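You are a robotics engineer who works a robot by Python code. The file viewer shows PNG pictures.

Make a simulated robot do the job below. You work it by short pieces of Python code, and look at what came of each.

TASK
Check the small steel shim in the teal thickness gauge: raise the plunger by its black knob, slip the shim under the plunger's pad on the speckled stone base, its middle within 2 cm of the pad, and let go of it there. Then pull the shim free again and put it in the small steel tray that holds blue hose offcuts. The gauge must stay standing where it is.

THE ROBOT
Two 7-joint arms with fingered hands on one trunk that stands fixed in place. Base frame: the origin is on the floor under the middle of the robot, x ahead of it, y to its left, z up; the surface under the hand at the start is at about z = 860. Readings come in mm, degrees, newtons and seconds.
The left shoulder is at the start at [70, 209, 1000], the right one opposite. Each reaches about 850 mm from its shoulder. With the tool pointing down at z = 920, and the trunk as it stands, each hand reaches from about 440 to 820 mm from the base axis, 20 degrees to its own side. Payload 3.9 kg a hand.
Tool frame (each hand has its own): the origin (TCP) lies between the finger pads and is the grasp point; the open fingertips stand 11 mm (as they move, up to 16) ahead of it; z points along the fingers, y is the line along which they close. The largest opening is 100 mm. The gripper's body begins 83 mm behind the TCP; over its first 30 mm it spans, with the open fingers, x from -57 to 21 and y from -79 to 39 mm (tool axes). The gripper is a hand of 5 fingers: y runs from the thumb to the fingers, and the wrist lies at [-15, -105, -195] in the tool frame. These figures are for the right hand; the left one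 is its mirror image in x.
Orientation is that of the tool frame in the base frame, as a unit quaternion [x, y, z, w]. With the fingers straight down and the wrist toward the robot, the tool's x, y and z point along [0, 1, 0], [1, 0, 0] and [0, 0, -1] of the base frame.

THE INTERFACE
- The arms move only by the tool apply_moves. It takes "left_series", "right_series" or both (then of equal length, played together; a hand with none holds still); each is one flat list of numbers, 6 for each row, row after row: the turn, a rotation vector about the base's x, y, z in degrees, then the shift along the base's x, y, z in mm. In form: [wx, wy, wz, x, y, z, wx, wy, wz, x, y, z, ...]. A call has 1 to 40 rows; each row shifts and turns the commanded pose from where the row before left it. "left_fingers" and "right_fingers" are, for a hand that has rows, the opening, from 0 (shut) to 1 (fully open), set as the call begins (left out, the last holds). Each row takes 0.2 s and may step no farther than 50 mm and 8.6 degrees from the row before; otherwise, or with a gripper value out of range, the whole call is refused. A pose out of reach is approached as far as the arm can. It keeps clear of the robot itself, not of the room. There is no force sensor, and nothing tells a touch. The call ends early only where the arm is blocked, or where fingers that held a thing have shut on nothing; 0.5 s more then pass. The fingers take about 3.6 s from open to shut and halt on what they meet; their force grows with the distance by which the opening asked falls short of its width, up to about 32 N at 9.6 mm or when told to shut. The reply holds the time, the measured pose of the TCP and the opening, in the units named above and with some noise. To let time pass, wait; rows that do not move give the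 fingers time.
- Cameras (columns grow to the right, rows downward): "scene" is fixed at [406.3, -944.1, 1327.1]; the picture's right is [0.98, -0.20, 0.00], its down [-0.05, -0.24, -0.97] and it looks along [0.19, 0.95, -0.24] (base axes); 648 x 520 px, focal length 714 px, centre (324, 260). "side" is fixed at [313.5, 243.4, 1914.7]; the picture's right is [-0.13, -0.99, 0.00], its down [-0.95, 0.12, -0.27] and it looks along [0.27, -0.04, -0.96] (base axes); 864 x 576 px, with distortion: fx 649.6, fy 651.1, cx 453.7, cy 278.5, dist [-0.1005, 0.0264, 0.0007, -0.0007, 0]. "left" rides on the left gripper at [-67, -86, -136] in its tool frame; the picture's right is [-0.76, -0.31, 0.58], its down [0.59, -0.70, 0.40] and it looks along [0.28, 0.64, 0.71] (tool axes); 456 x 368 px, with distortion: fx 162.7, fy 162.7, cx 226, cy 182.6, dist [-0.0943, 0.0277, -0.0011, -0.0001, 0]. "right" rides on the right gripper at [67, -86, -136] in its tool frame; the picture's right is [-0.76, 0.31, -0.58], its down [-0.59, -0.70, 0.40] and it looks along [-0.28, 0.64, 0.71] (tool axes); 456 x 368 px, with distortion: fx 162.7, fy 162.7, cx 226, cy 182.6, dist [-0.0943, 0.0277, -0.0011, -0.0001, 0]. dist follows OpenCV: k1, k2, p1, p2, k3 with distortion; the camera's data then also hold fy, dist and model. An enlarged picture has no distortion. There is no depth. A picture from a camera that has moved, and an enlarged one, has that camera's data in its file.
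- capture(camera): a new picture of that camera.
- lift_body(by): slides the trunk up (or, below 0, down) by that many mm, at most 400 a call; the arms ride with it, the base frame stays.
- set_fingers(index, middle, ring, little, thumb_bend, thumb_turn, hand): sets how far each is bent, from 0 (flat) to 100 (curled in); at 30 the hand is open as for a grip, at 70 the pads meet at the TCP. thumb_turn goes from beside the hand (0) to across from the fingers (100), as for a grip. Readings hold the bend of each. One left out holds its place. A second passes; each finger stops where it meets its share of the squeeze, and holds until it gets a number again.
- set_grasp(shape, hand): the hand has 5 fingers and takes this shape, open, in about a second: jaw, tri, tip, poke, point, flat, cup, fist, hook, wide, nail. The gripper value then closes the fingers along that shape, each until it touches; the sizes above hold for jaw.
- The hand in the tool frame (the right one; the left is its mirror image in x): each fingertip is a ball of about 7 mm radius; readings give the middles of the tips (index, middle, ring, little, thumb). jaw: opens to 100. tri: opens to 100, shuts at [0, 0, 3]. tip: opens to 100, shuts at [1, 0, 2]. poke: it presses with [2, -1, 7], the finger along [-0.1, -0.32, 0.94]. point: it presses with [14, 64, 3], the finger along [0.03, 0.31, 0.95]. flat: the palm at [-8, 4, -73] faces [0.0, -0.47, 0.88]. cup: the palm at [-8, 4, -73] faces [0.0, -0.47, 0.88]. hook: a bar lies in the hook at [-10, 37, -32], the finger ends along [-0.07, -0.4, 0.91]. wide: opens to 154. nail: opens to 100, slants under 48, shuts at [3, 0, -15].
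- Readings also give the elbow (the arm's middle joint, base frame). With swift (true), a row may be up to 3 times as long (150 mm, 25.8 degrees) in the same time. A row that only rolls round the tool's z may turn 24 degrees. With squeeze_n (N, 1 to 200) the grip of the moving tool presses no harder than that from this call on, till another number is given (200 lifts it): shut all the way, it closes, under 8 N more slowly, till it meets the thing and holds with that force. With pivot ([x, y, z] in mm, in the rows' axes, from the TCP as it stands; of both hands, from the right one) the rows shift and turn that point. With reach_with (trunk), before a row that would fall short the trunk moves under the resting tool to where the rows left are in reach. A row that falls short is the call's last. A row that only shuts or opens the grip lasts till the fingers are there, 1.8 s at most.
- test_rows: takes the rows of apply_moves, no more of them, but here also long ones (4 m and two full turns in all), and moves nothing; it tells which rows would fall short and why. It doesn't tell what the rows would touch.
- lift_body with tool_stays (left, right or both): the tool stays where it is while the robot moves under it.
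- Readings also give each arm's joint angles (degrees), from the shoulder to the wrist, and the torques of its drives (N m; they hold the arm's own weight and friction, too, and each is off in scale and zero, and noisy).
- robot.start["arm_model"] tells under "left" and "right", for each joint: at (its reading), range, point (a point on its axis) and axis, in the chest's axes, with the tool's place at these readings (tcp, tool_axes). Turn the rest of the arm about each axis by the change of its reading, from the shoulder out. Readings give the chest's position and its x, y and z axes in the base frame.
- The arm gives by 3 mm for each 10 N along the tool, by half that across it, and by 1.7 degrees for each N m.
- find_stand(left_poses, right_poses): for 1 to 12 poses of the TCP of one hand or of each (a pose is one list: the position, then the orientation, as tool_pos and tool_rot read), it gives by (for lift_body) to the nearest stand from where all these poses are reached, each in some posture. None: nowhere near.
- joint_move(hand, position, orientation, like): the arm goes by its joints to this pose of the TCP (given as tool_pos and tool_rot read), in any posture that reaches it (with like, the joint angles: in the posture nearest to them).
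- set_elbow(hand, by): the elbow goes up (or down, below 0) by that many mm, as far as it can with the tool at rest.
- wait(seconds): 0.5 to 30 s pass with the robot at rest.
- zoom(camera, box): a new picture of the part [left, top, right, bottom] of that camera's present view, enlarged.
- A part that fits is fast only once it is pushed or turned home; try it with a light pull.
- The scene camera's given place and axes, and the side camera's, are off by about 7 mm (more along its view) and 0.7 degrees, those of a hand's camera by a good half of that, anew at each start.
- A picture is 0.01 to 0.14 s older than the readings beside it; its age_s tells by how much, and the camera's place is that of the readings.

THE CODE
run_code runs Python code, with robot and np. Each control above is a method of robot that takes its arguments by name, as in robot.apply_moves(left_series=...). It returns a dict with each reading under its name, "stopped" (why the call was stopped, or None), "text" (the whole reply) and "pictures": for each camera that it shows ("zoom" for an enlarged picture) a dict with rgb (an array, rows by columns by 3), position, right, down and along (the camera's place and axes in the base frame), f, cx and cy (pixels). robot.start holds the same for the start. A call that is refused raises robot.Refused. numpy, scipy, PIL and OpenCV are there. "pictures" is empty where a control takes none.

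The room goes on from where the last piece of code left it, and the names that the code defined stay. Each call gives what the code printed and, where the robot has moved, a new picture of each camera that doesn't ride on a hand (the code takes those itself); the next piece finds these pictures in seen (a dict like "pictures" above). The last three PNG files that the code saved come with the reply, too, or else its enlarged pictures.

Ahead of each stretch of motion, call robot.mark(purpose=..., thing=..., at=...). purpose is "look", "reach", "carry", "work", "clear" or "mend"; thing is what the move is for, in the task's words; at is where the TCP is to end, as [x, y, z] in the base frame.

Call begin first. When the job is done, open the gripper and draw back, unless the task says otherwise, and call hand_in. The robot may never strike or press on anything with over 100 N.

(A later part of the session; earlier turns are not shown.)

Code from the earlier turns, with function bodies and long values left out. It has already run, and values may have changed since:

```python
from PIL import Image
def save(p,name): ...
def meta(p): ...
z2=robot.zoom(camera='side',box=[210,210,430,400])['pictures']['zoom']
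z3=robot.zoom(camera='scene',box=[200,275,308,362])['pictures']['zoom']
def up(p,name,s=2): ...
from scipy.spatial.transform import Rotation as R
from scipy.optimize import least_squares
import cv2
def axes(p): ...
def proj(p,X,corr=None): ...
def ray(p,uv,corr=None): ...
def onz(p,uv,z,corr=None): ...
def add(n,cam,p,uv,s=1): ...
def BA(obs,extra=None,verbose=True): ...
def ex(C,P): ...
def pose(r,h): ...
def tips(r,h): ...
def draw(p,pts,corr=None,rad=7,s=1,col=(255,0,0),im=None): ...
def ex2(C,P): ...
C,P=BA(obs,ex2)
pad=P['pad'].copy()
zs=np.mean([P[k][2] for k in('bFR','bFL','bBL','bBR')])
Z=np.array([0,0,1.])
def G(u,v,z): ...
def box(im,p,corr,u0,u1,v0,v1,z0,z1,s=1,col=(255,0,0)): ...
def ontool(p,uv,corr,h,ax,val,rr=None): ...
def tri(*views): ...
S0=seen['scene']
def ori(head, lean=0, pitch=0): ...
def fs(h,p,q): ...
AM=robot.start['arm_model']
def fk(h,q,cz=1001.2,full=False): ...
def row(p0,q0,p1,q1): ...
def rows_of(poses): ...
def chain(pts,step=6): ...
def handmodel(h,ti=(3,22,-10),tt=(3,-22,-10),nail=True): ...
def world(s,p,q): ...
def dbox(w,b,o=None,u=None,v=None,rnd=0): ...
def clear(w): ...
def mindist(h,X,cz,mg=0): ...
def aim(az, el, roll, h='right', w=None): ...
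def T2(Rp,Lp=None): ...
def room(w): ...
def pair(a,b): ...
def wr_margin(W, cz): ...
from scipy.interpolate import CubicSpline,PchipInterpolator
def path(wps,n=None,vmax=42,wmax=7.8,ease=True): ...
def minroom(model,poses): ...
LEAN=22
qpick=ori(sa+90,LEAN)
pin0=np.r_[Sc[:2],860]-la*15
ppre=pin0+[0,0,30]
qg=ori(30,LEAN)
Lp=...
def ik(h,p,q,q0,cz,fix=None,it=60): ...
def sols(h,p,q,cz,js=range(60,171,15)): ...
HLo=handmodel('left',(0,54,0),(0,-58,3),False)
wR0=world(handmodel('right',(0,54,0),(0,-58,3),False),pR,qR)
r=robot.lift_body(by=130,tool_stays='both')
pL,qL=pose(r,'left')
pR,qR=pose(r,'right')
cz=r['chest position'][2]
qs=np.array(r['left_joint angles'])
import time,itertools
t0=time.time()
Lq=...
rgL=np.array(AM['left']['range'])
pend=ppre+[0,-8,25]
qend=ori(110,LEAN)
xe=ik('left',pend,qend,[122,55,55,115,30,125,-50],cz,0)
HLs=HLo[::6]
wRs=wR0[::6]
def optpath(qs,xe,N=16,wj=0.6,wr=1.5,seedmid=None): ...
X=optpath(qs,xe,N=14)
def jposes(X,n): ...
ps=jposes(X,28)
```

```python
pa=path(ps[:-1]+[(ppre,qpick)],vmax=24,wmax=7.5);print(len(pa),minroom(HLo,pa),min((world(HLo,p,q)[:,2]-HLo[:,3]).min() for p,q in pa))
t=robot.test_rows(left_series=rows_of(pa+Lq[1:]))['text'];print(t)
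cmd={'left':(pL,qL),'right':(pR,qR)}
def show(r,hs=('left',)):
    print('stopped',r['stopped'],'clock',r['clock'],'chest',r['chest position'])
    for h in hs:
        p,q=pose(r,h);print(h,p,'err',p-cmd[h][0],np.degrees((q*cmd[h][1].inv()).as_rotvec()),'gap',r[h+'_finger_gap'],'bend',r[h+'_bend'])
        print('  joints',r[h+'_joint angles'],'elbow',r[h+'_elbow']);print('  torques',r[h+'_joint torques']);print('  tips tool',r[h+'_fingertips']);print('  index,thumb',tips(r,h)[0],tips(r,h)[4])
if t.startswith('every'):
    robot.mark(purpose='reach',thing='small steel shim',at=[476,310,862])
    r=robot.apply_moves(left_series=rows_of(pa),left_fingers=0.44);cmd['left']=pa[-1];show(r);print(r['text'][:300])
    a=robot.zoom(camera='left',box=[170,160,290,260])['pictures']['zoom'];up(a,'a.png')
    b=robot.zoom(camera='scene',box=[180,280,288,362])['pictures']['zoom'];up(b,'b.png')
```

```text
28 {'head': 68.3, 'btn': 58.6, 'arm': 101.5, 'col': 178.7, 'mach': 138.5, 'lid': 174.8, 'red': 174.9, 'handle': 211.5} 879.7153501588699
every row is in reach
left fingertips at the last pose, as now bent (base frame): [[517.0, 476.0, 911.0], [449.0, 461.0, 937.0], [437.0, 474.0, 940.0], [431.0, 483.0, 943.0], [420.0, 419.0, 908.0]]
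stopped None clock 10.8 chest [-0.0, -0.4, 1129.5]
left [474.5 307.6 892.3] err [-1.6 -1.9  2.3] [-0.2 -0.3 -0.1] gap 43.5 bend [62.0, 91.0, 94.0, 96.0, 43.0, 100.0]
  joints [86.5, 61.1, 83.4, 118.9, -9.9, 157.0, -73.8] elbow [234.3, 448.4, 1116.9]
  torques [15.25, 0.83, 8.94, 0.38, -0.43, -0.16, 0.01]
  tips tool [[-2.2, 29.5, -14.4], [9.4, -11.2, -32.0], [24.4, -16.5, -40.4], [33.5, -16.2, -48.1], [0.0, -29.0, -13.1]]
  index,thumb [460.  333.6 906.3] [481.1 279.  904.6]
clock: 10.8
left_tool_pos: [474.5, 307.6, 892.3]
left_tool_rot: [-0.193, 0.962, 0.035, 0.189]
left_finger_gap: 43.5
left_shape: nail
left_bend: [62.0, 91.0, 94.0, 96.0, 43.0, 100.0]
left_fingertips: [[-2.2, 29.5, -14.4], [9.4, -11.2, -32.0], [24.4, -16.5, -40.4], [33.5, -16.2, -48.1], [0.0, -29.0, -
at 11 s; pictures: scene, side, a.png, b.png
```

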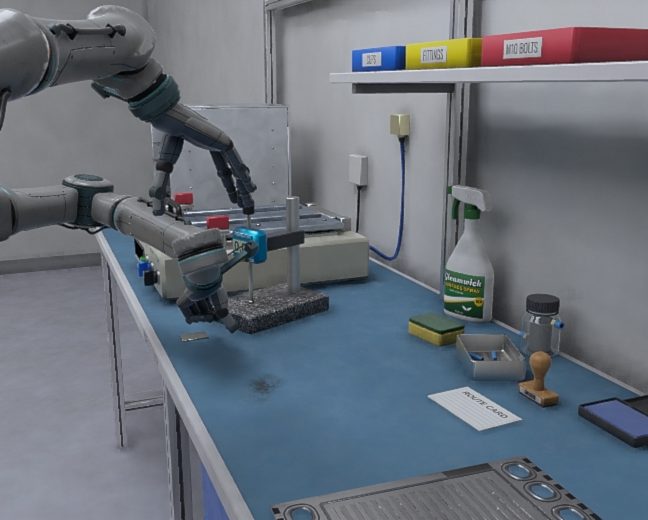

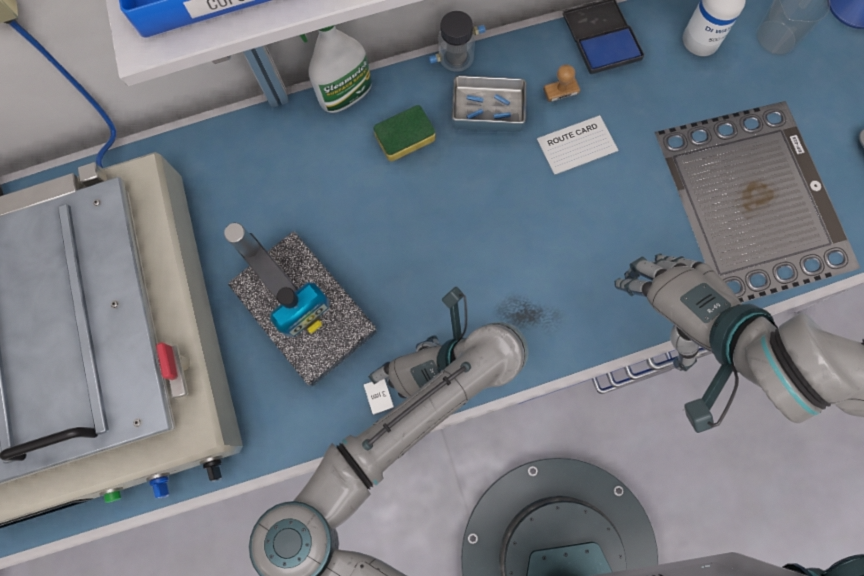

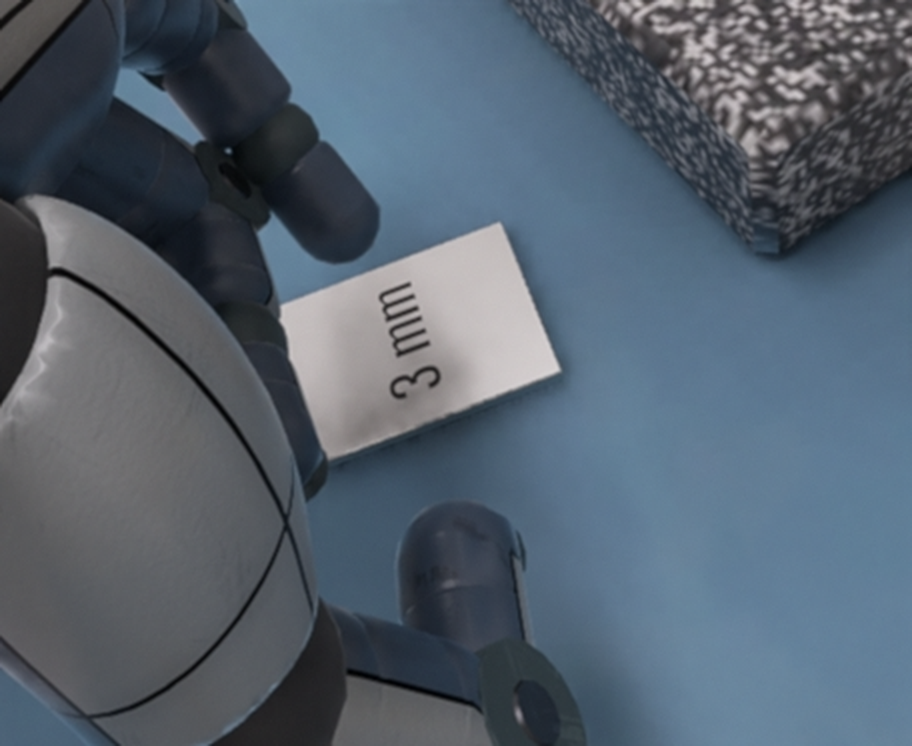

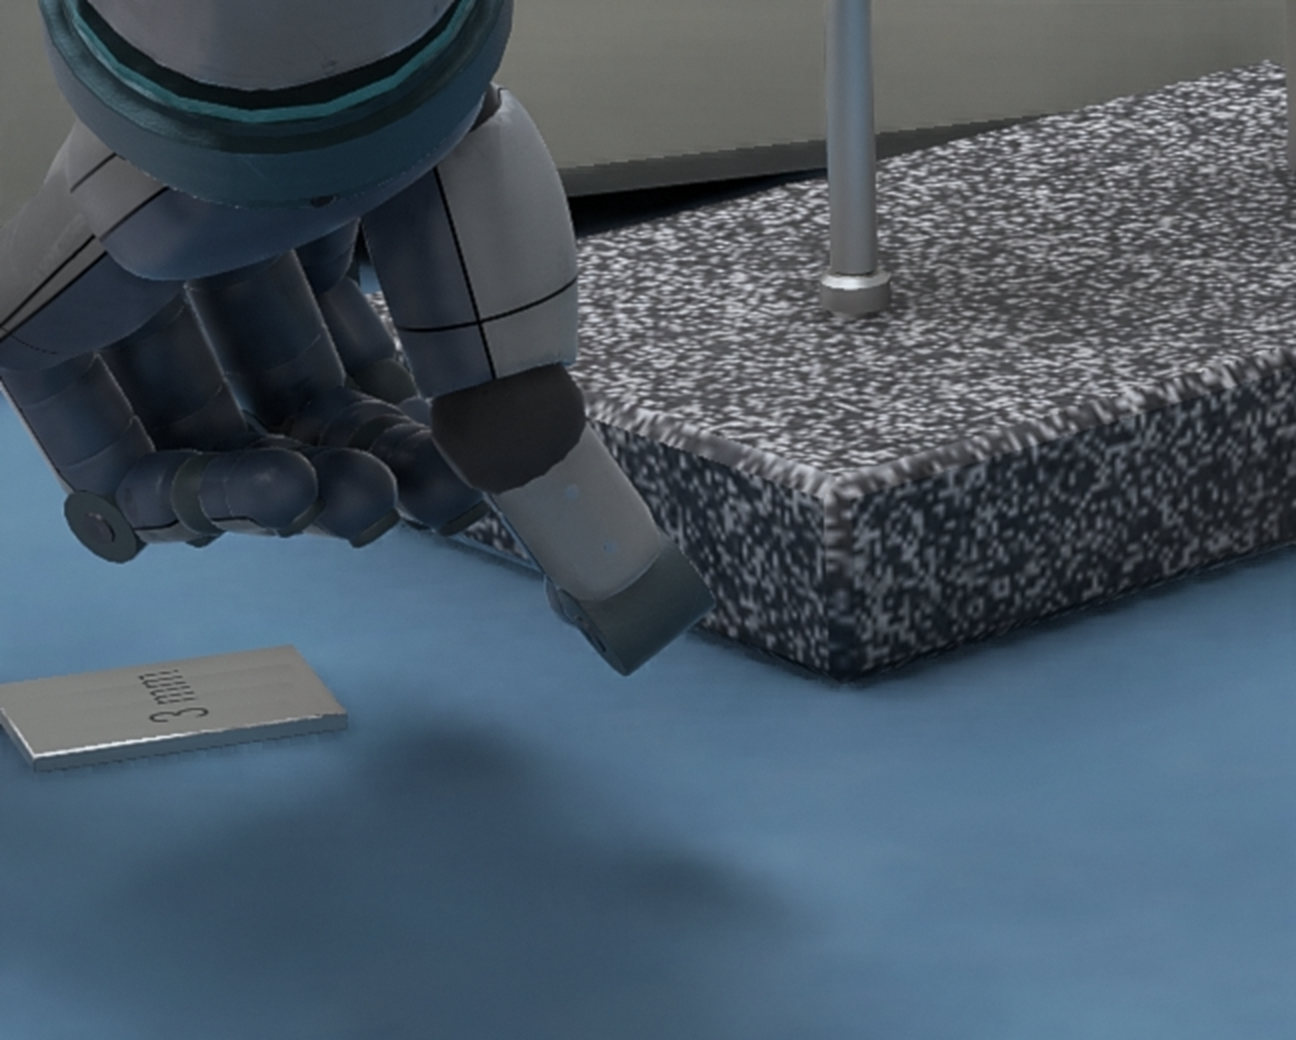

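```python
print(r['text'])
n2=robot.zoom(camera='side',box=[210,210,430,400])['pictures']['zoom']
n3=robot.zoom(camera='scene',box=[200,275,308,362])['pictures']['zoom']
def shift(a,b,sl):
    f=lambda p:cv2.cvtColor(np.ascontiguousarray(p['rgb'][sl]),cv2.COLOR_RGB2GRAY).astype(np.float32)
    return cv2.phaseCorrelate(f(a),f(b))
print(shift(z2,n2,np.s_[40:400,140:500]),shift(z3,n3,np.s_[100:330,300:640]))
d=np.abs(seen['side']['rgb'].astype(int)-robot.start['pictures']['side']['rgb'].astype(int)).max(2);Image.fromarray(np.clip(d*3,0,255).astype(np.uint8)).save('a.png')
s1=robot.zoom(camera='side',box=[330,340,450,430])['pictures']['zoom'];save(s1,'b.png')
s2=robot.zoom(camera='scene',box=[170,295,250,359])['pictures']['zoom'];save(s2,'c.png')
for uv in[(499,222),(561,370),(329,459)]: print(onz(a,np.array(uv)/2,863,C['left']))
```

```text
clock: 10.8
left_tool_pos: [474.5, 307.6, 892.3]
left_tool_rot: [-0.193, 0.962, 0.035, 0.189]
left_finger_gap: 43.5
left_shape: nail
left_bend: [62.0, 91.0, 94.0, 96.0, 43.0, 100.0]
left_fingertips: [[-2.2, 29.5, -14.4], [9.4, -11.2, -32.0], [24.4, -16.5, -40.4], [33.5, -16.2, -48.1], [0.0, -29.0, -13.1]]
left_joint angles: [86.5, 61.1, 83.4, 118.9, -9.9, 157.0, -73.8]
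left_joint torques: [15.25, 0.83, 8.94, 0.38, -0.43, -0.16, 0.01]
left_elbow: [234.3, 448.4, 1116.9]
right_tool_pos: [433.0, 0.2, 1175.2]
right_tool_rot: [0.546, 0.838, 0.0, -0.001]
right_finger_gap: 99.7
right_shape: jaw
right_bend: [30.0, 30.0, 30.0, 30.0, 30.0, 98.0]
right_fingertips: [[6.0, 54.2, 0.1], [-11.0, 56.8, 4.2], [-28.1, 57.1, -0.4], [-42.7, 53.2, -21.0], [0.3, -58.0, 3.0]]
right_joint angles: [144.7, 38.7, 76.3, 113.5, 85.0, 82.6, -152.4]
right_joint torques: [10.36, -1.34, 6.75, -5.95, -0.37, -0.63, 0.09]
right_elbow: [216.3, -367.4, 1321.2]
left joints allow a turn about the tool's z of: [140.0, -190.0]
trunk travel left (down, up): [-772.0, 68.0]
chest position: [-0.0, -0.4, 1129.5]
chest axes: [[1.0, 0.0, -0.0001], [0.0, 1.0, 0.0], [0.0001, 0.0, 1.0]]
((0.0022610347606644154, -0.003050261243430441), 0.9462134017473386) ((0.0022569579777496074, -0.001141544947884654), 0.9890514048382087)
[477.1 359.2 863. ]
[489.1 327.  863. ]
[448.5 312.1 863. ]
at 11 s; pictures: a.png, b.png, c.png
```

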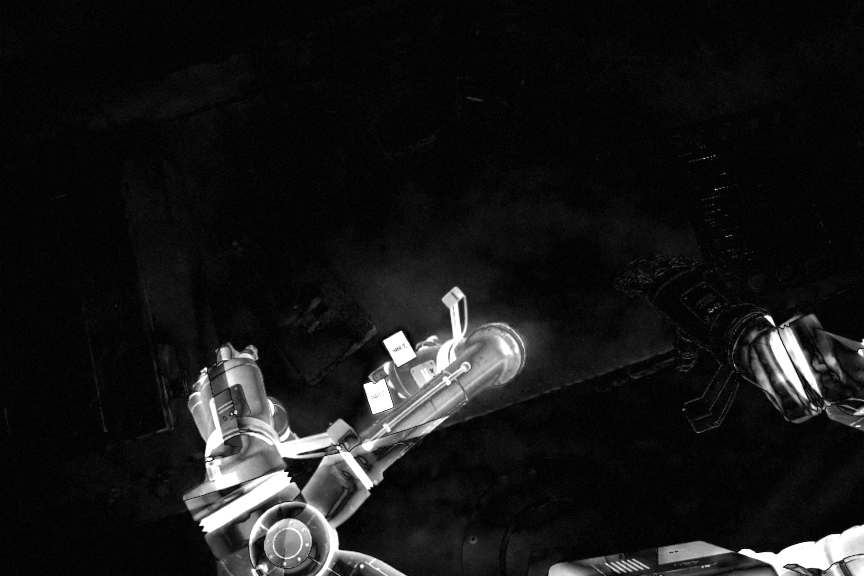

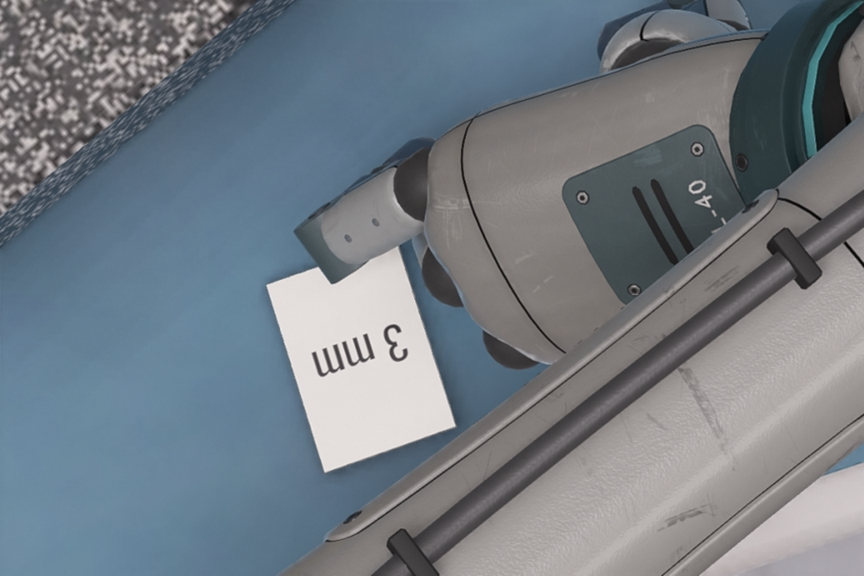

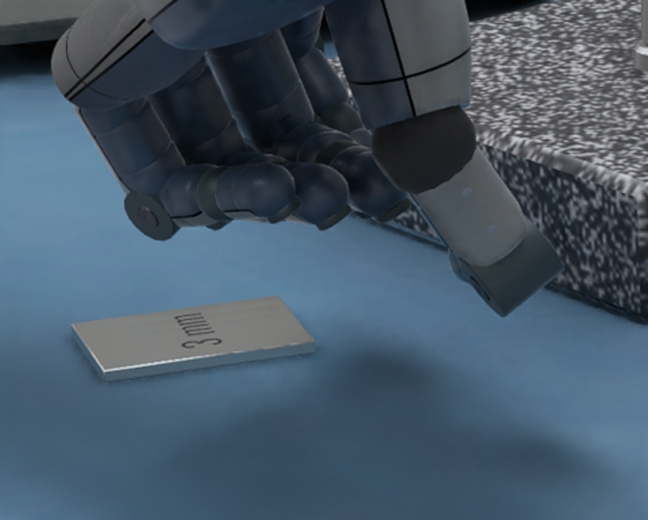

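```python
for n,u1,u2 in[('B',(266,284),(281,296)),('C',(324,472),(72,324)),('D',(456,426),(104,370))]:
    print(n,tri((s1,u1,C['side']),(s2,u2,C['scene'])))
print(onz(s2,(314,342),863,C['scene']),onz(b,(347/2,713/2),863,C['scene']))
print(meta(a))
a2=robot.zoom(camera='left',box=[170,160,290,260])['pictures']['zoom'];up(a2,'a.png');print(meta(a2))
o=robot.capture(camera='left');a3=o['pictures']['left'];up(a3,'b.png');print(o['text'][:200])
```

```text
B (array([439. , 379.4, 863. ]), array([0.5, 0.5]))
C (array([390.3, 369.3, 863.2]), array([0.8, 0.8]))
D (array([397.3, 335.3, 863.5]), array([0.7, 0.7]))
[444.8 345.3 863. ] [445.1 345.4 863. ]
{'position': array([ 517.7,  234.3, 1043.1]), 'right': array([ 1. ,  0.1, -0.2]), 'down': array([-0.1, -0.8, -0.6]), 'along': array([-0.2,  0.6, -0.8]), 'f': 587.1, 'cx': 212.6, 'cy': 82.8, 'age_s': 0.04}
{'position': array([ 517.7,  234.3, 1043.1]), 'right': array([ 1. ,  0.1, -0.2]), 'down': array([-0.1, -0.8, -0.6]), 'along': array([-0.2,  0.6, -0.8]), 'f': 587.1, 'cx': 212.6, 'cy': 82.8, 'age_s': 0.04}
taken
at 11 s; pictures: a.png, b.png
```

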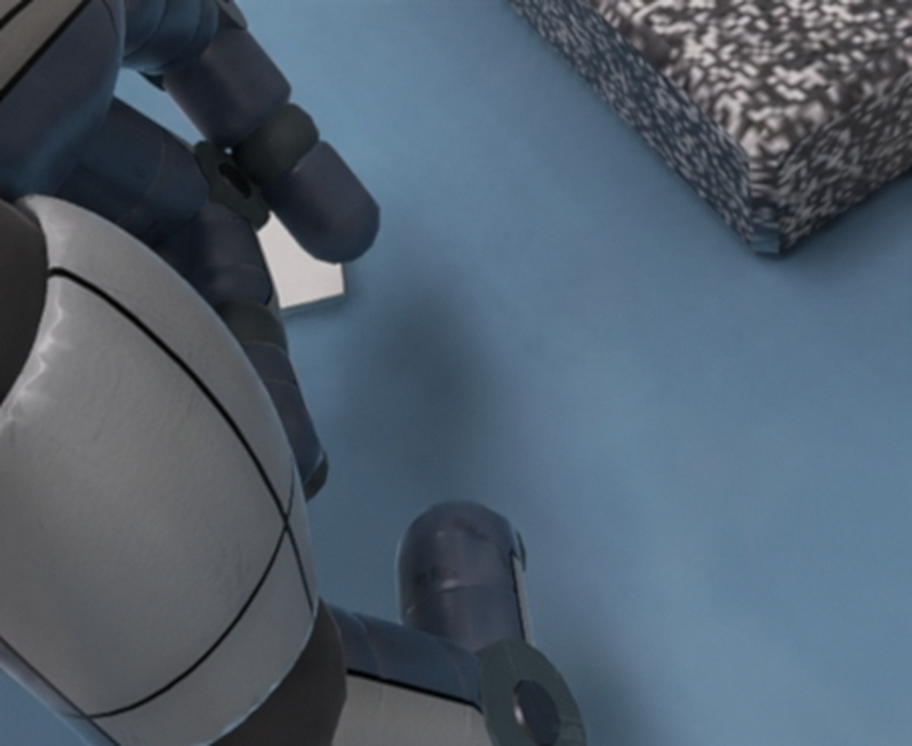

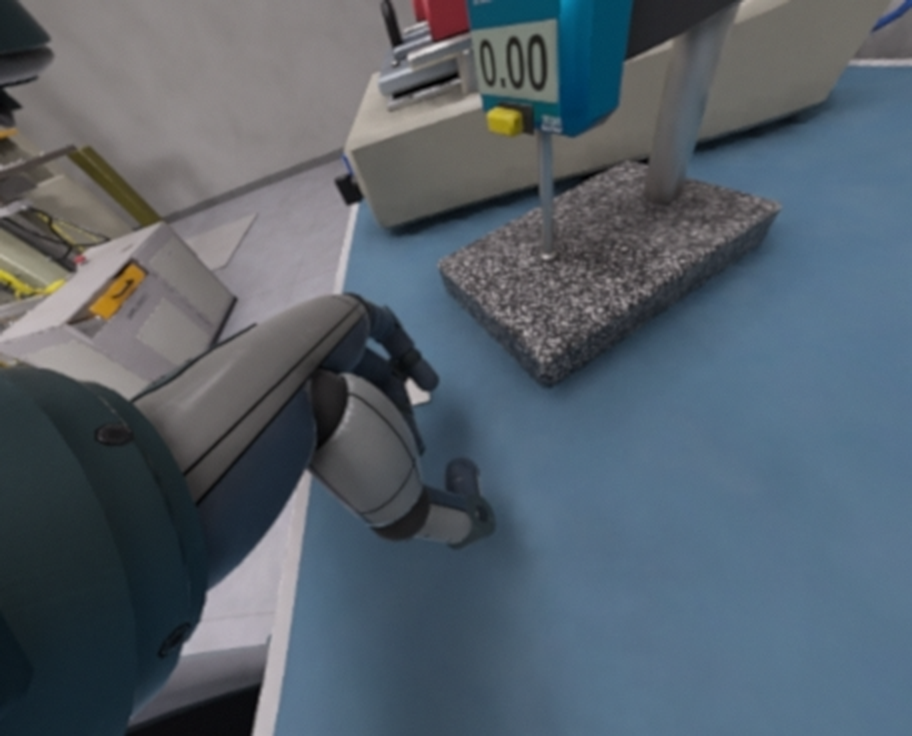

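```python
e1=robot.zoom(camera='left',box=[205,222,260,280])['pictures']['zoom']
e2=robot.zoom(camera='left',box=[178,148,228,202])['pictures']['zoom']
e3=robot.zoom(camera='scene',box=[200,300,250,340])['pictures']['zoom']
T=tips(r,'left')
Image.fromarray(np.hstack([draw(e1,T,C['left'],s=2),draw(e2,T,C['left'],s=2)])).save('a.png')
Image.fromarray(draw(e3,T,C['scene'],s=2)).save('b.png')
print(onz(a2,(343/2,293/2),863,C['left']))
pL,qL=pose(r,'left')
X_,e_=tri((a2,(540/2,712/2),C['left']),(s2,(545,243),C['scene']));print(X_,e_,qL.inv().apply(X_-pL))
print(ontool(s1,(345,232),C['side'],'left',2,-40),ontool(s1,(312,250),C['side'],'left',2,-40))
```

```text
[447.1 345.7 863. ]
[493.9 261.4 912. ] [0.6 0.6] [ -7.5 -50.2 -18. ]
[ -1.3  52.8 -40. ] [ -1.5  61.6 -40. ]
at 11 s; pictures: a.png, b.png
```

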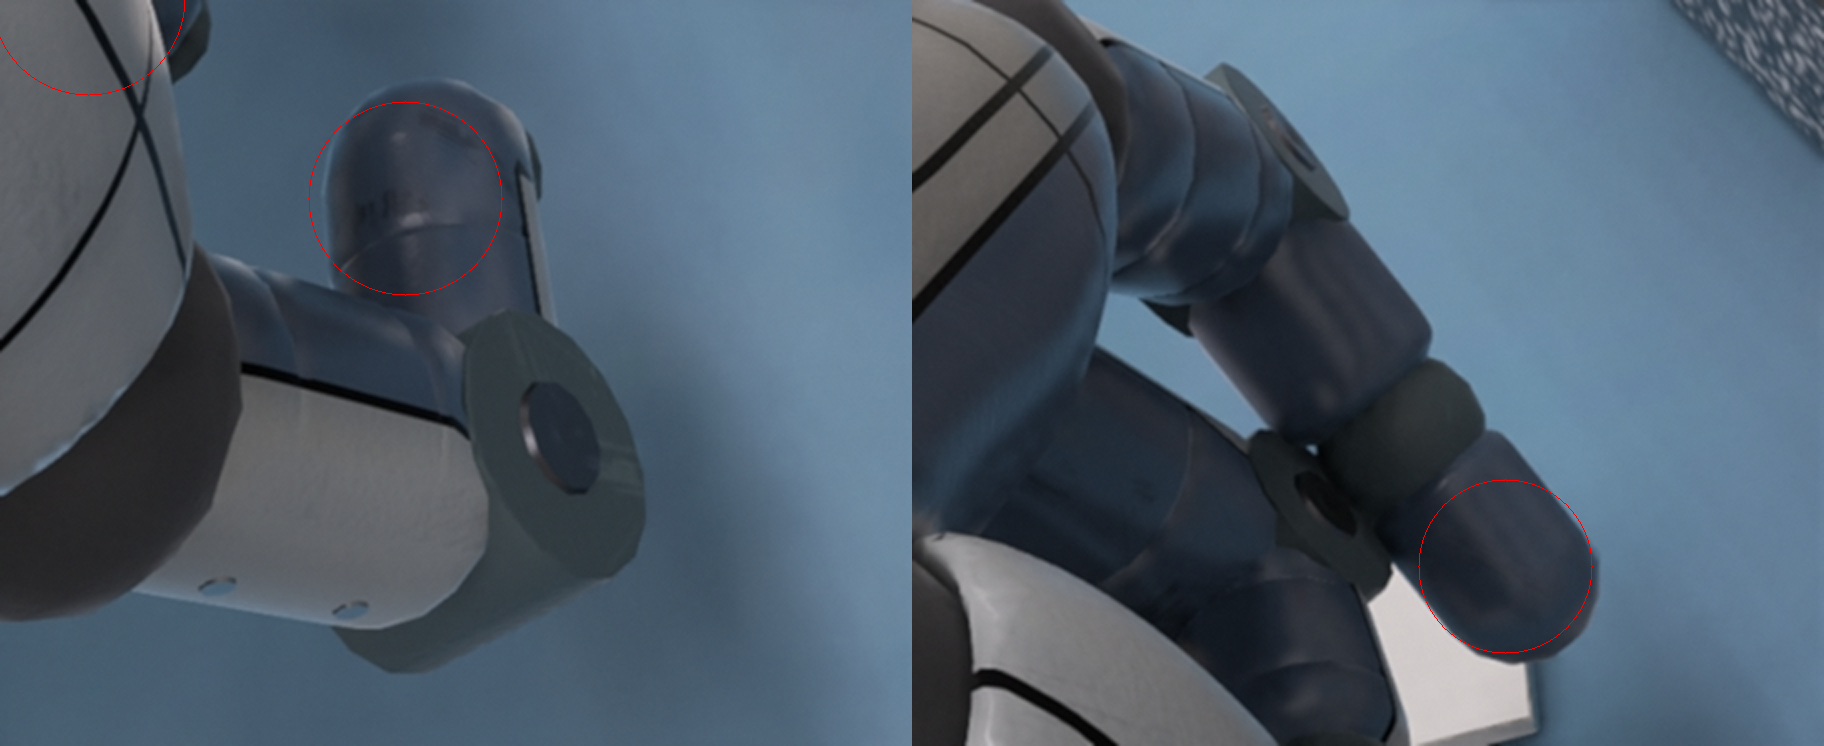

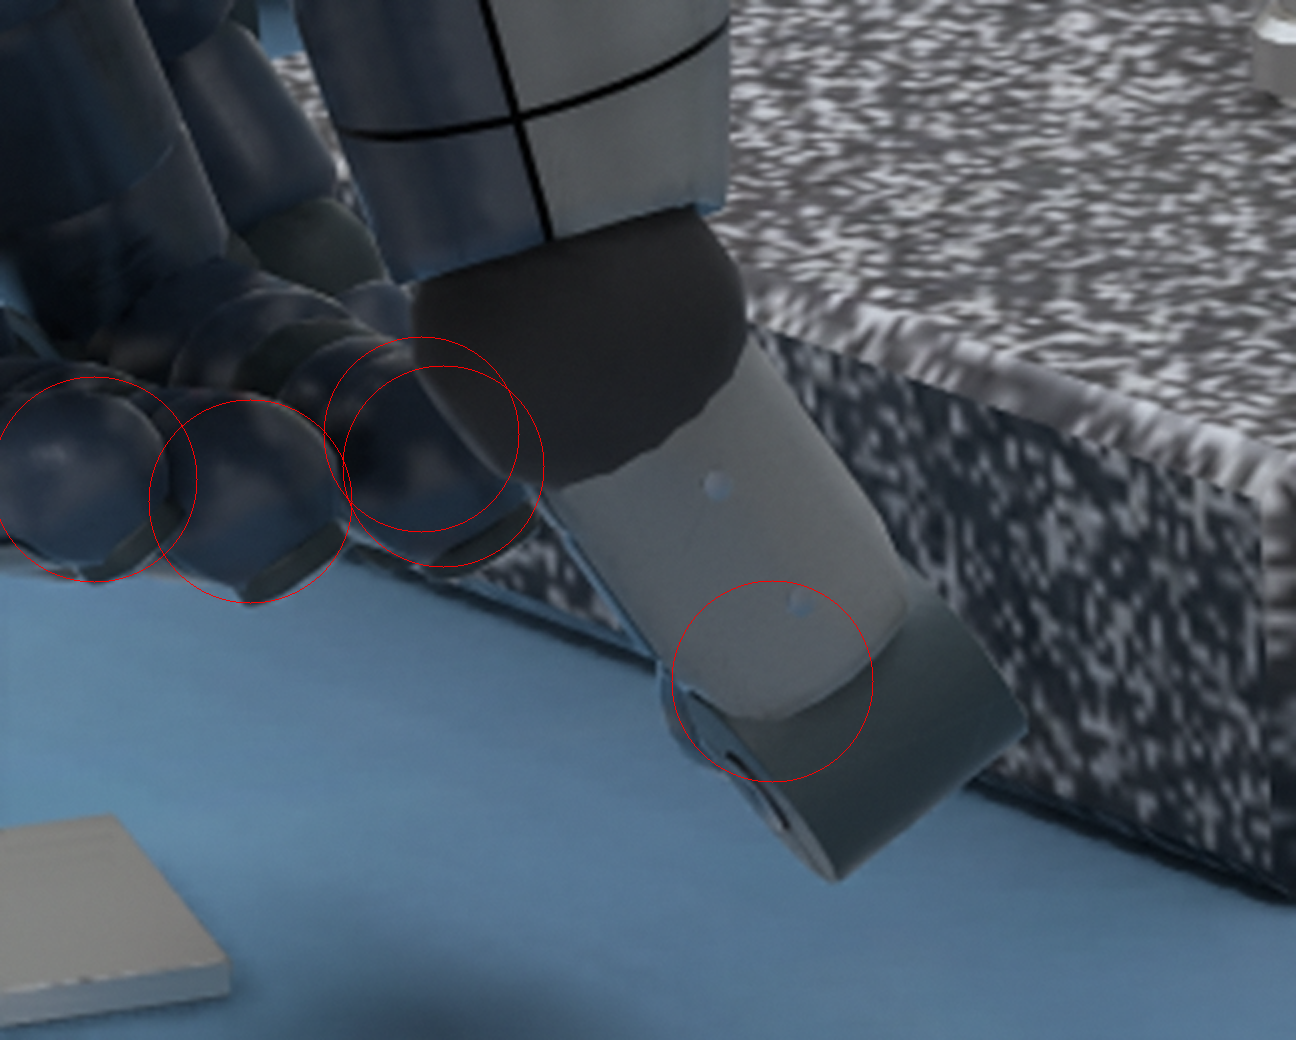

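```python
def nailmodel(g=22):
    s=chain([(-11,26,-78,10),(-4,g+25,-40,10),(-2.3,g,-14.4,7)])+chain([(-11,-29,-87,13),(-9,-38,-46,11),(0,-g-21,-17,9),(0,-g,-13.3,7.5)])
    base=handmodel('left');nf=len(chain([(13,25,-78,10),(8,42,-37,10),(3,22,-10,7)])+chain([(11,-29,-87,13),(9,-44,-51,11),(5,-39,-22,10),(3,-22,-10,7.5)]))
    rest=base[nf:];rest=rest[rest[:,2]<-70]
    for x,t in[(7,(9.4,-11,-32)),(26,(24.4,-16.5,-40)),(45,(33.5,-16,-48))]: s+=chain([(x,25,-78,9),(x*.95,20,-38 if x<40 else -45,9),(*t,7)])
    return np.r_[np.array(s),rest]
HL=nailmodel(22);HL44=nailmodel(29.3);PT=np.array([-1.2,0,-13.8])
for hd in(-10,0,10,20,30,40,55):
    out=[]
    for ln in(12,15,18,21,24):
        q=ori(hd,ln);pin=np.r_[pad[:2],zs+8.5]+ori(hd).apply([30,-4,0]);p=pin-q.apply(PT);cl=room(world(HL44,p,q));k=min(cl,key=cl.get);out.append((ln,k,cl[k]))
    print(hd,out)
im=draw(s1,[pad],C['side'])
for s in world(HL44,pL,qL): draw(s1,s[:3],C['side'],rad=s[3],im=im)
Image.fromarray(im).save('a.png')
```

```text
-10 [(12, 'head', -12.2), (15, 'head', -8.0), (18, 'head', -3.7), (21, 'red', -5.7), (24, 'red', -14.7)]
0 [(12, 'head', -13.3), (15, 'head', -9.4), (18, 'head', -5.3), (21, 'head', -1.0), (24, 'red', 0.3)]
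10 [(12, 'head', -12.6), (15, 'head', -9.4), (18, 'head', -5.7), (21, 'head', -1.7), (24, 'head', 2.5)]
20 [(12, 'head', -11.9), (15, 'head', -8.3), (18, 'head', -4.6), (21, 'head', -1.0), (24, 'head', 2.9)]
30 [(12, 'head', -12.9), (15, 'head', -8.7), (18, 'head', -4.3), (21, 'head', -0.2), (24, 'head', 4.0)]
40 [(12, 'head', -12.9), (15, 'head', -9.3), (18, 'head', -5.4), (21, 'head', -1.3), (24, 'head', 2.9)]
55 [(12, 'head', -10.5), (15, 'head', -8.2), (18, 'head', -4.9), (21, 'head', -1.3), (24, 'head', 2.6)]
at 11 s; pictures: a.png
```

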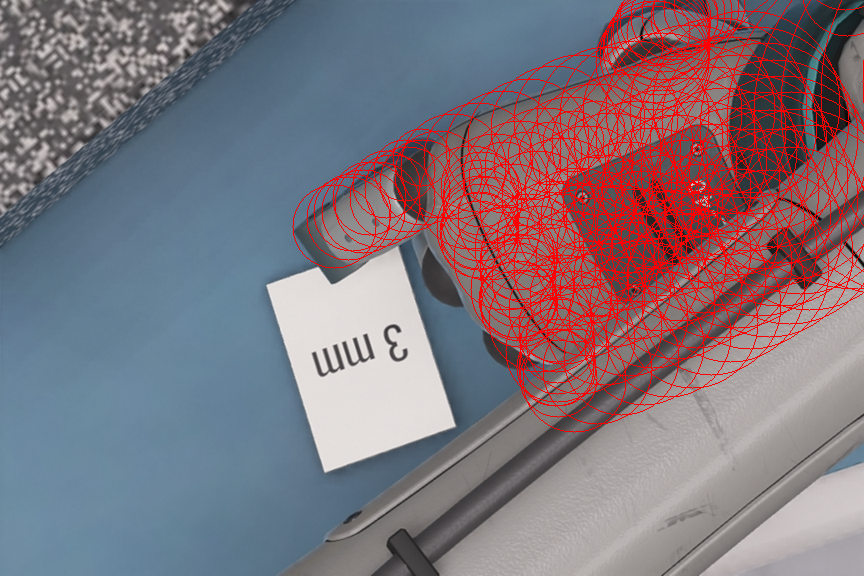

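```python
LEAN=24
cs=np.array([[445.4,345.4],[439,379.4],[390.3,369.3],[397.3,335.3]]);Sc=np.r_[cs.mean(0),863];la=np.r_[cs[0]+cs[1]-cs[2]-cs[3],0];la/=np.linalg.norm(la);sa=np.degrees(np.arctan2(la[1],la[0]));print(Sc,sa)
qpick=ori(sa+91,LEAN);pin0=np.r_[Sc[:2],868.5]-la*16.5
def at(pin,q): return (np.array(pin,float)-q.apply(PT),q)
qg=ori(30,LEAN)
pa=path([(pL,qL),at(pin0+[8,-4,20],qpick),at(pin0+[0,0,6],qpick)],vmax=18)
t=robot.test_rows(left_series=rows_of(pa+[at(pin0,qpick),at(pin0+[0,0,25],qpick),at(pin0+[15,30,60],ori(80,LEAN)),at(G(-50,45,920),qg)]))['text'];print(len(pa),t)
def look(bl=[170,160,290,260],bs=None):
    global ha,sb
    ha=robot.zoom(camera='left',box=bl)['pictures']['zoom'];up(ha,'a.png')
    m=tips(r,'left')[[0,4]].mean(0);u=proj(S0,m,C['scene']);bs=bs or [int(u[0]-40),int(u[1]-40),int(u[0]+50),int(u[1]+32)]
    sb=robot.zoom(camera='scene',box=bs)['pictures']['zoom'];up(sb,'b.png')
if t.startswith('every'):
    robot.mark(purpose='reach',thing='small steel shim',at=at(pin0,qpick)[0].tolist())
    r=robot.apply_moves(left_series=rows_of(pa));cmd['left']=pa[-1];show(r);look()
```

```text
[418.  357.3 863. ] 11.787196869462464
8 every row is in reach
left fingertips at the last pose, as now bent (base frame): [[496.0, 465.0, 919.0], [453.0, 460.0, 931.0], [440.0, 472.0, 933.0], [434.0, 482.0, 936.0], [446.0, 436.0, 918.0]]
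stopped None clock 13.0 chest [-0.1, -1.5, 1131.1]
left [407.2 357.3 859.9] err [ 0.9  2.3 -1.5] [ 0.1 -0.   0.1] gap 43.5 bend [62.0, 91.0, 94.0, 96.0, 43.0, 100.0]
  joints [79.6, 82.2, 80.3, 136.9, -9.1, 135.4, -64.3] elbow [136.2, 491.6, 1110.9]
  torques [10.75, 0.91, 7.75, 1.03, -0.59, 0.07, -0.07]
  tips tool [[-2.2, 29.5, -14.4], [9.4, -11.2, -32.0], [24.4, -16.5, -40.4], [33.5, -16.2, -48.1], [0.0, -29.0, -13.1]]
  index,thumb [396.8 385.2 874. ] [408.5 327.8 871.8]
at 13 s; pictures: scene, side, a.png, b.png
```

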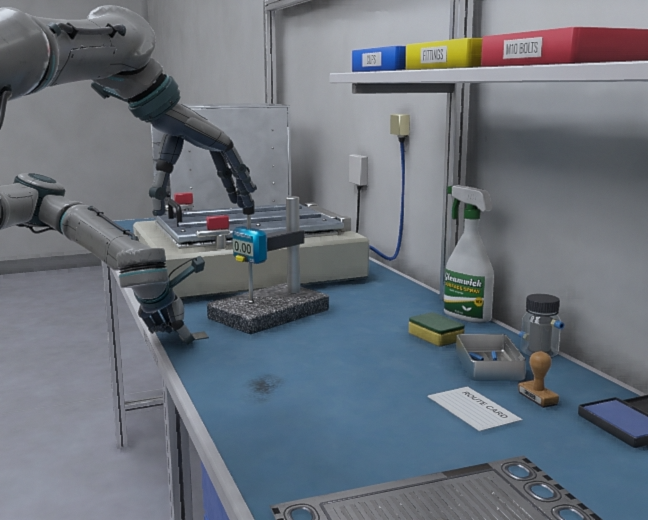

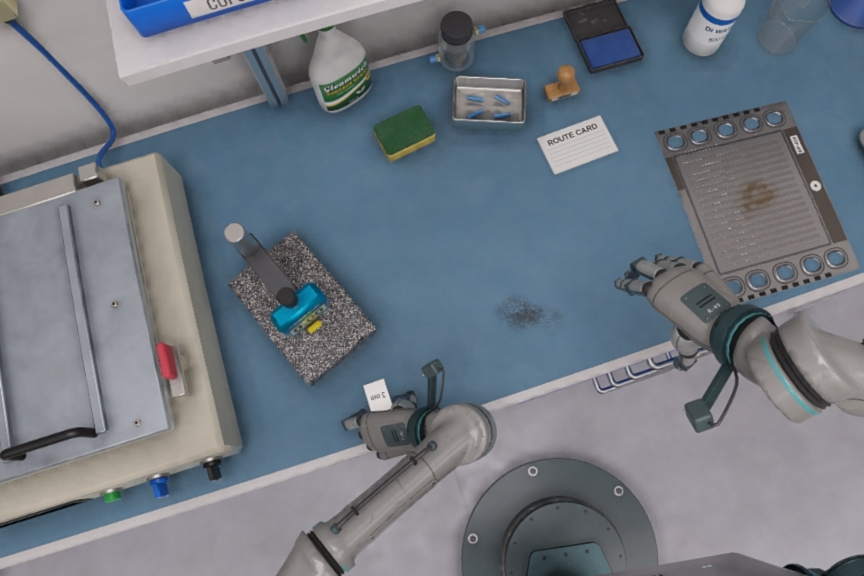

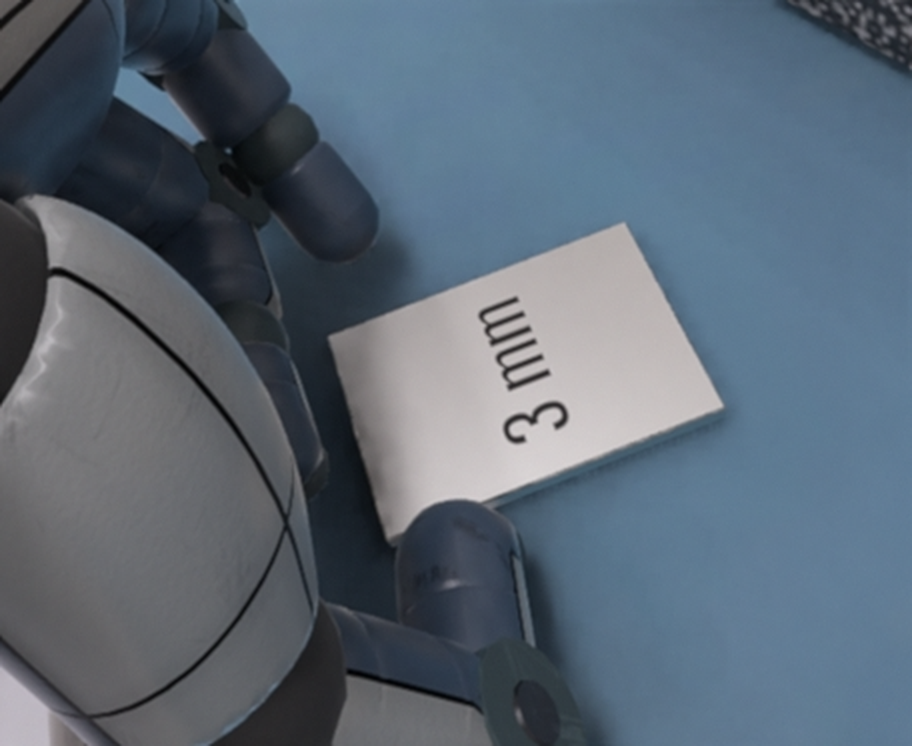

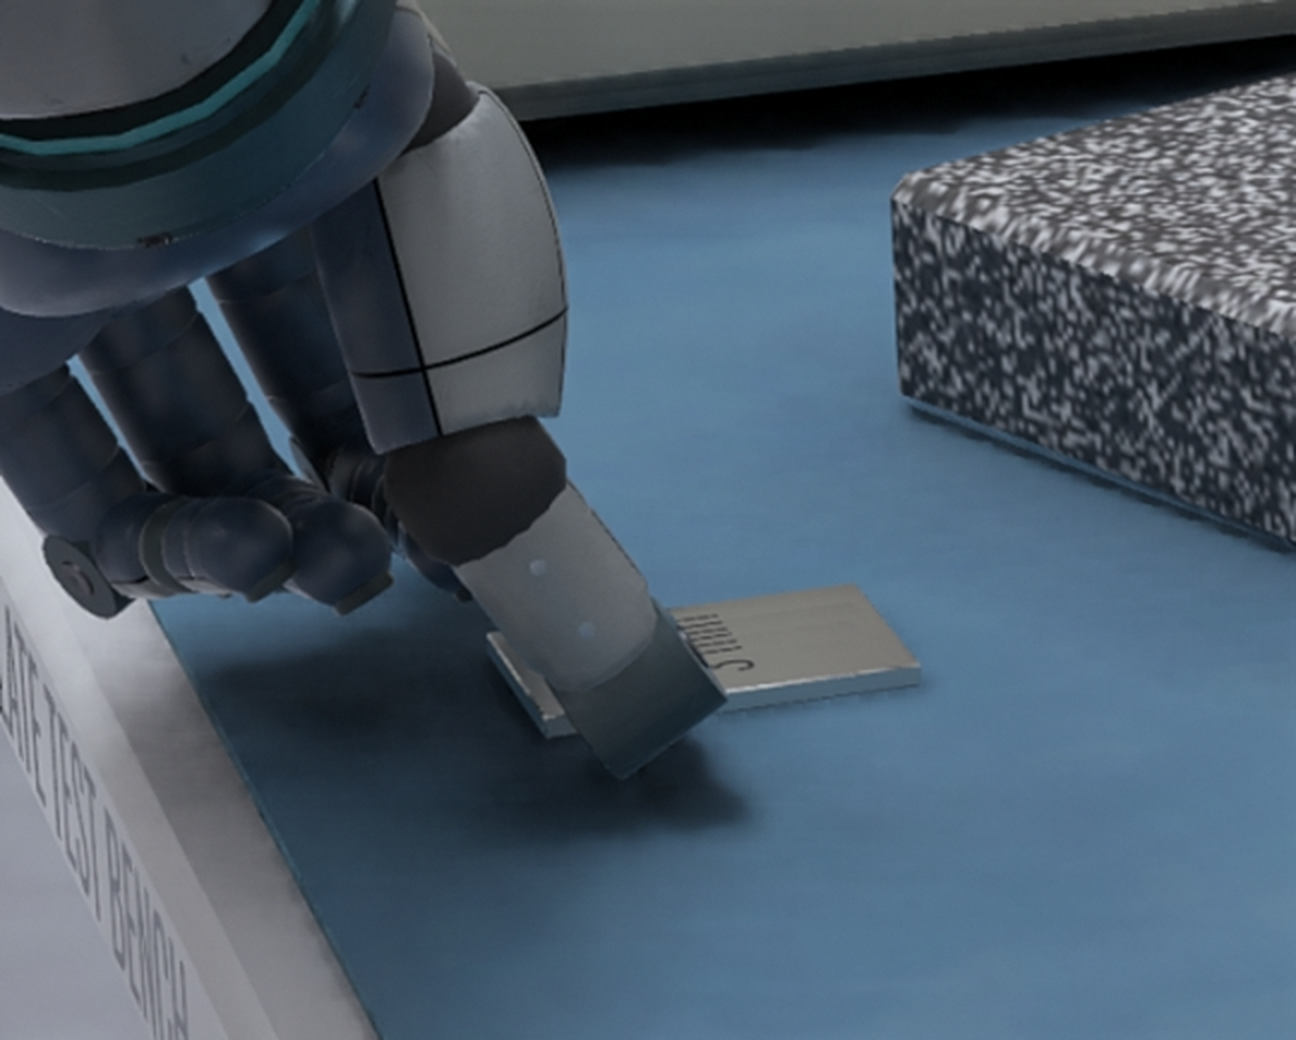

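```python
hc=np.array([onz(ha,np.array(uv)/2,863,C['left']) for uv in[(724,406),(625,222),(328,336),(390,542)]]);print(hc,[np.linalg.norm(hc[i]-hc[i-1]).round(1) for i in range(4)])
ha0=ha;r_ha0=r
pL,qL=pose(r,'left');lb=np.cross(Z,la)
m=tips(r,'left')[[0,4]].mean(0);print((m-Sc)@la,(m-Sc)@lb,(m-hc.mean(0))@la,(m-hc.mean(0))@lb)
q1=ori(sa+91,LEAN,-1)
pa=path([(pL,qL),at(np.r_[m[:2],868.0]-lb*1.5,q1)],n=3,ease=False)
r=robot.apply_moves(left_series=rows_of(pa));cmd['left']=pa[-1];show(r);look()
```

```text
[[446.4 345.5 863. ]
 [439.5 379.1 863. ]
 [391.  369.1 863. ]
 [398.4 334.8 863. ]] [np.float64(49.2), np.float64(34.2), np.float64(49.5), np.float64(35.1)]
-15.185735595849062 2.301212448047445 -15.925687590904339 2.6722047478981534
stopped None clock 13.9 chest [-0.4, -1.6, 1131.1]
left [406.6 355.7 857.1] err [-0.8 -0.1  2.2] [ 0.1 -0.   0.2] gap 43.5 bend [62.0, 91.0, 94.0, 96.0, 43.0, 100.0]
  joints [78.8, 82.3, 80.4, 136.6, -7.5, 133.1, -62.2] elbow [136.2, 491.6, 1110.9]
  torques [9.5, 0.91, 7.02, 1.04, -0.51, -0.16, -0.01]
  tips tool [[-2.2, 29.5, -14.4], [9.4, -11.2, -32.0], [24.4, -16.5, -40.4], [33.5, -16.2, -48.1], [0.0, -29.0, -13.1]]
  index,thumb [396.2 383.8 870.7] [407.9 326.4 869.5]
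at 14 s; pictures: scene, side, a.png, b.png
```

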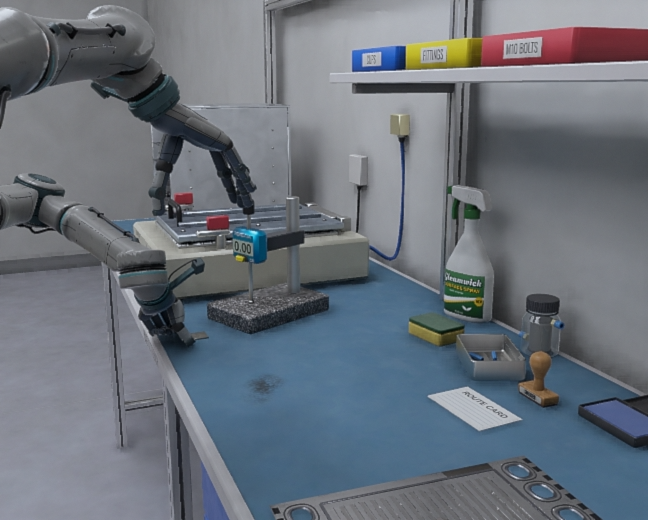

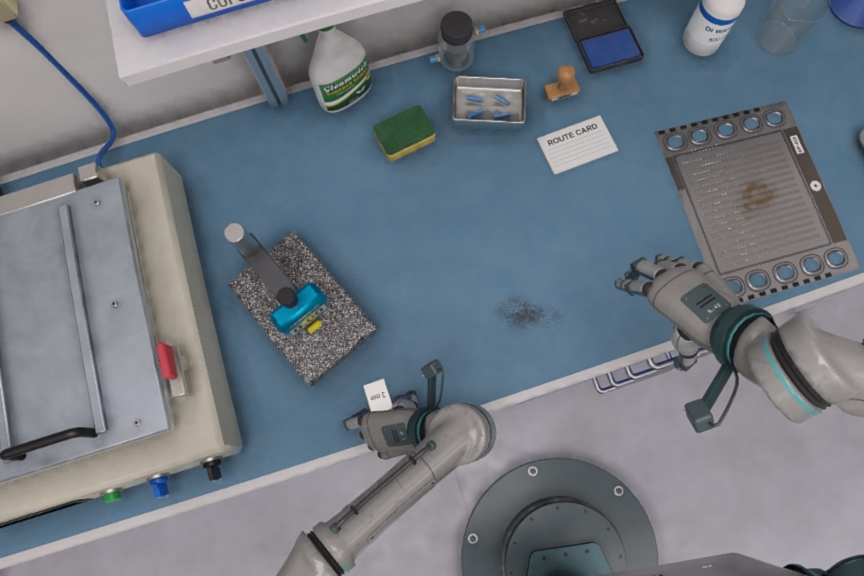

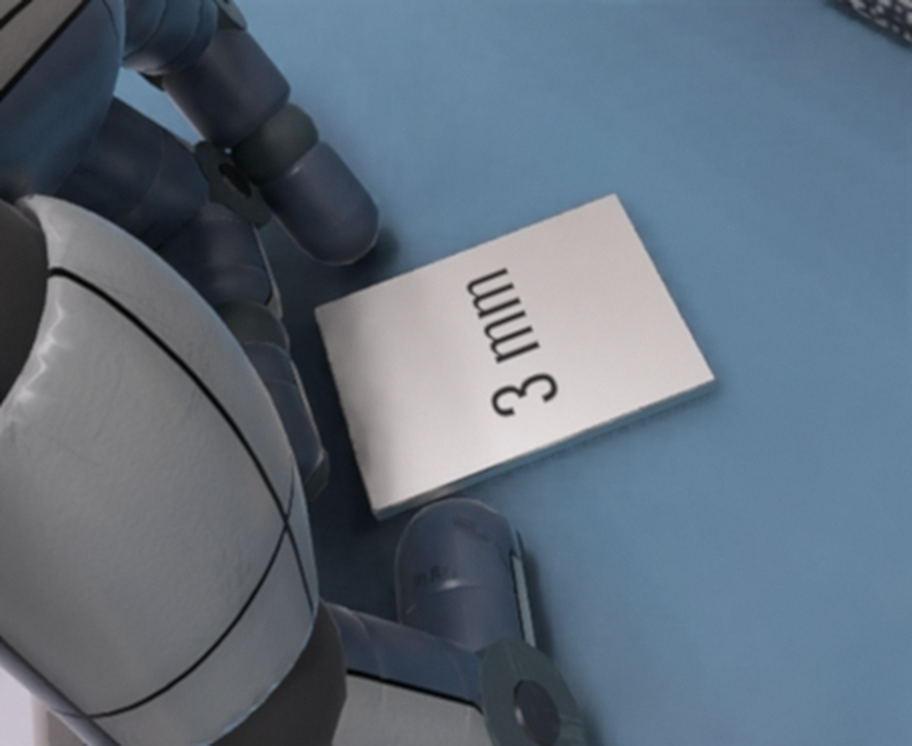

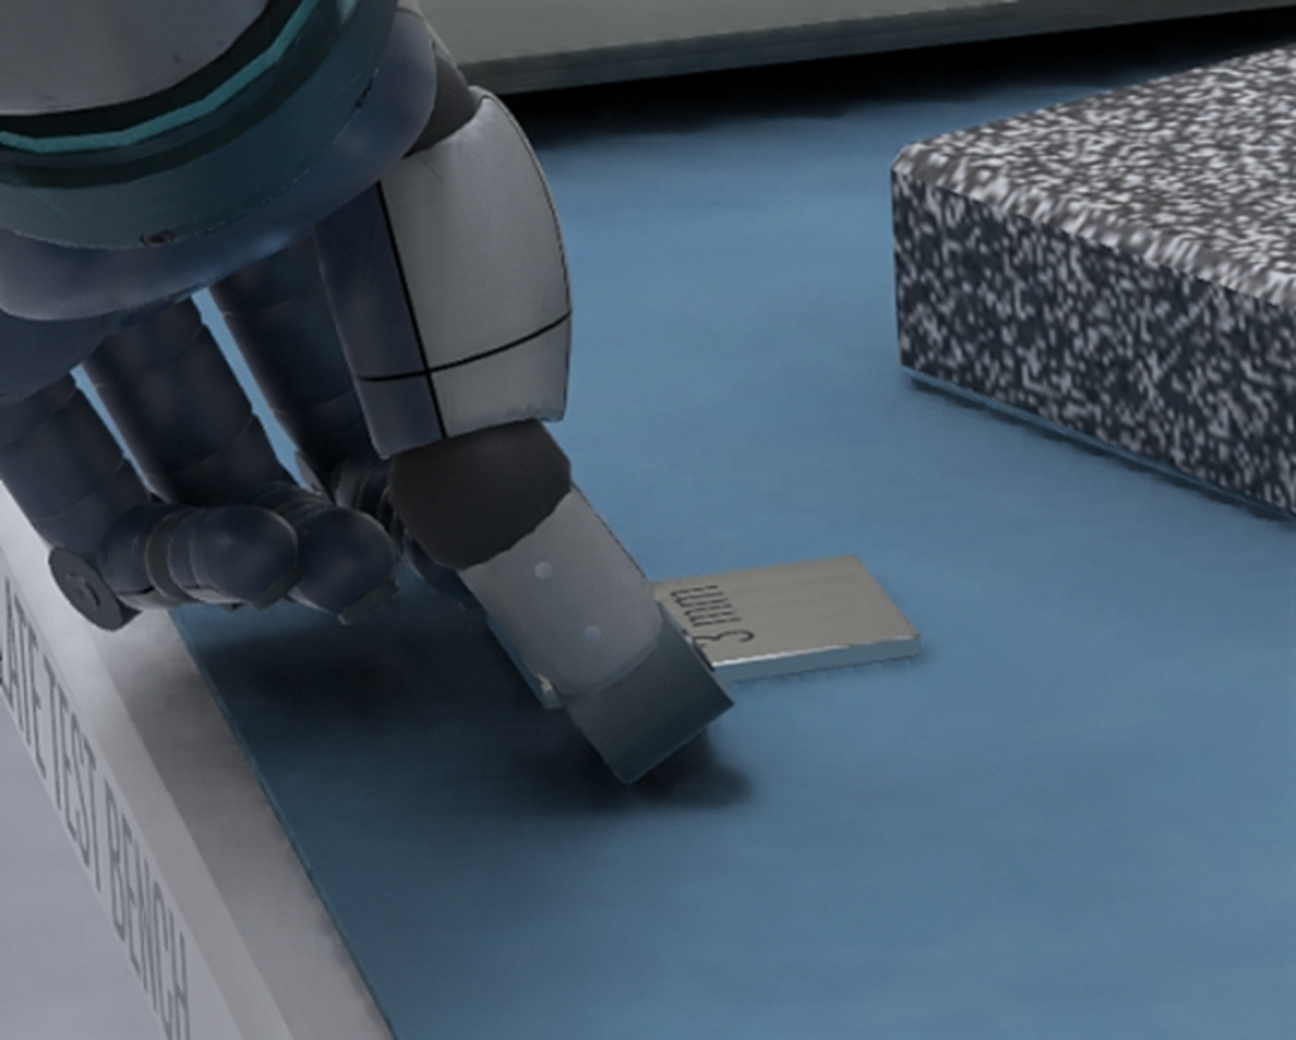

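```python
h_prev=ha
r=robot.apply_moves(left_series=[0,0,0,0,0,-1.5]);cmd['left']=(cmd['left'][0]+[0,0,-1.5],cmd['left'][1]);show(r);look(bl=[185,175,275,255])
```

```text
stopped None clock 14.4 chest [-0.5, -1.8, 1131.2]
left [406.5 355.5 856.8] err [-0.9 -0.3  3.4] [ 0.2 -0.2  0.2] gap 43.8 bend [62.0, 91.0, 94.0, 96.0, 43.0, 100.0]
  joints [78.8, 82.2, 80.3, 136.6, -7.6, 133.0, -62.1] elbow [135.9, 490.0, 1112.7]
  torques [8.14, 0.69, 5.94, 0.96, -0.15, -0.03, -0.04]
  tips tool [[-2.2, 29.5, -14.4], [9.4, -11.2, -32.0], [24.4, -16.5, -40.4], [33.5, -16.2, -48.1], [-2.2, -28.6, -12.8]]
  index,thumb [396.  383.6 870.4] [409.7 327.1 869.8]
at 14 s; pictures: scene, side, a.png, b.png
```

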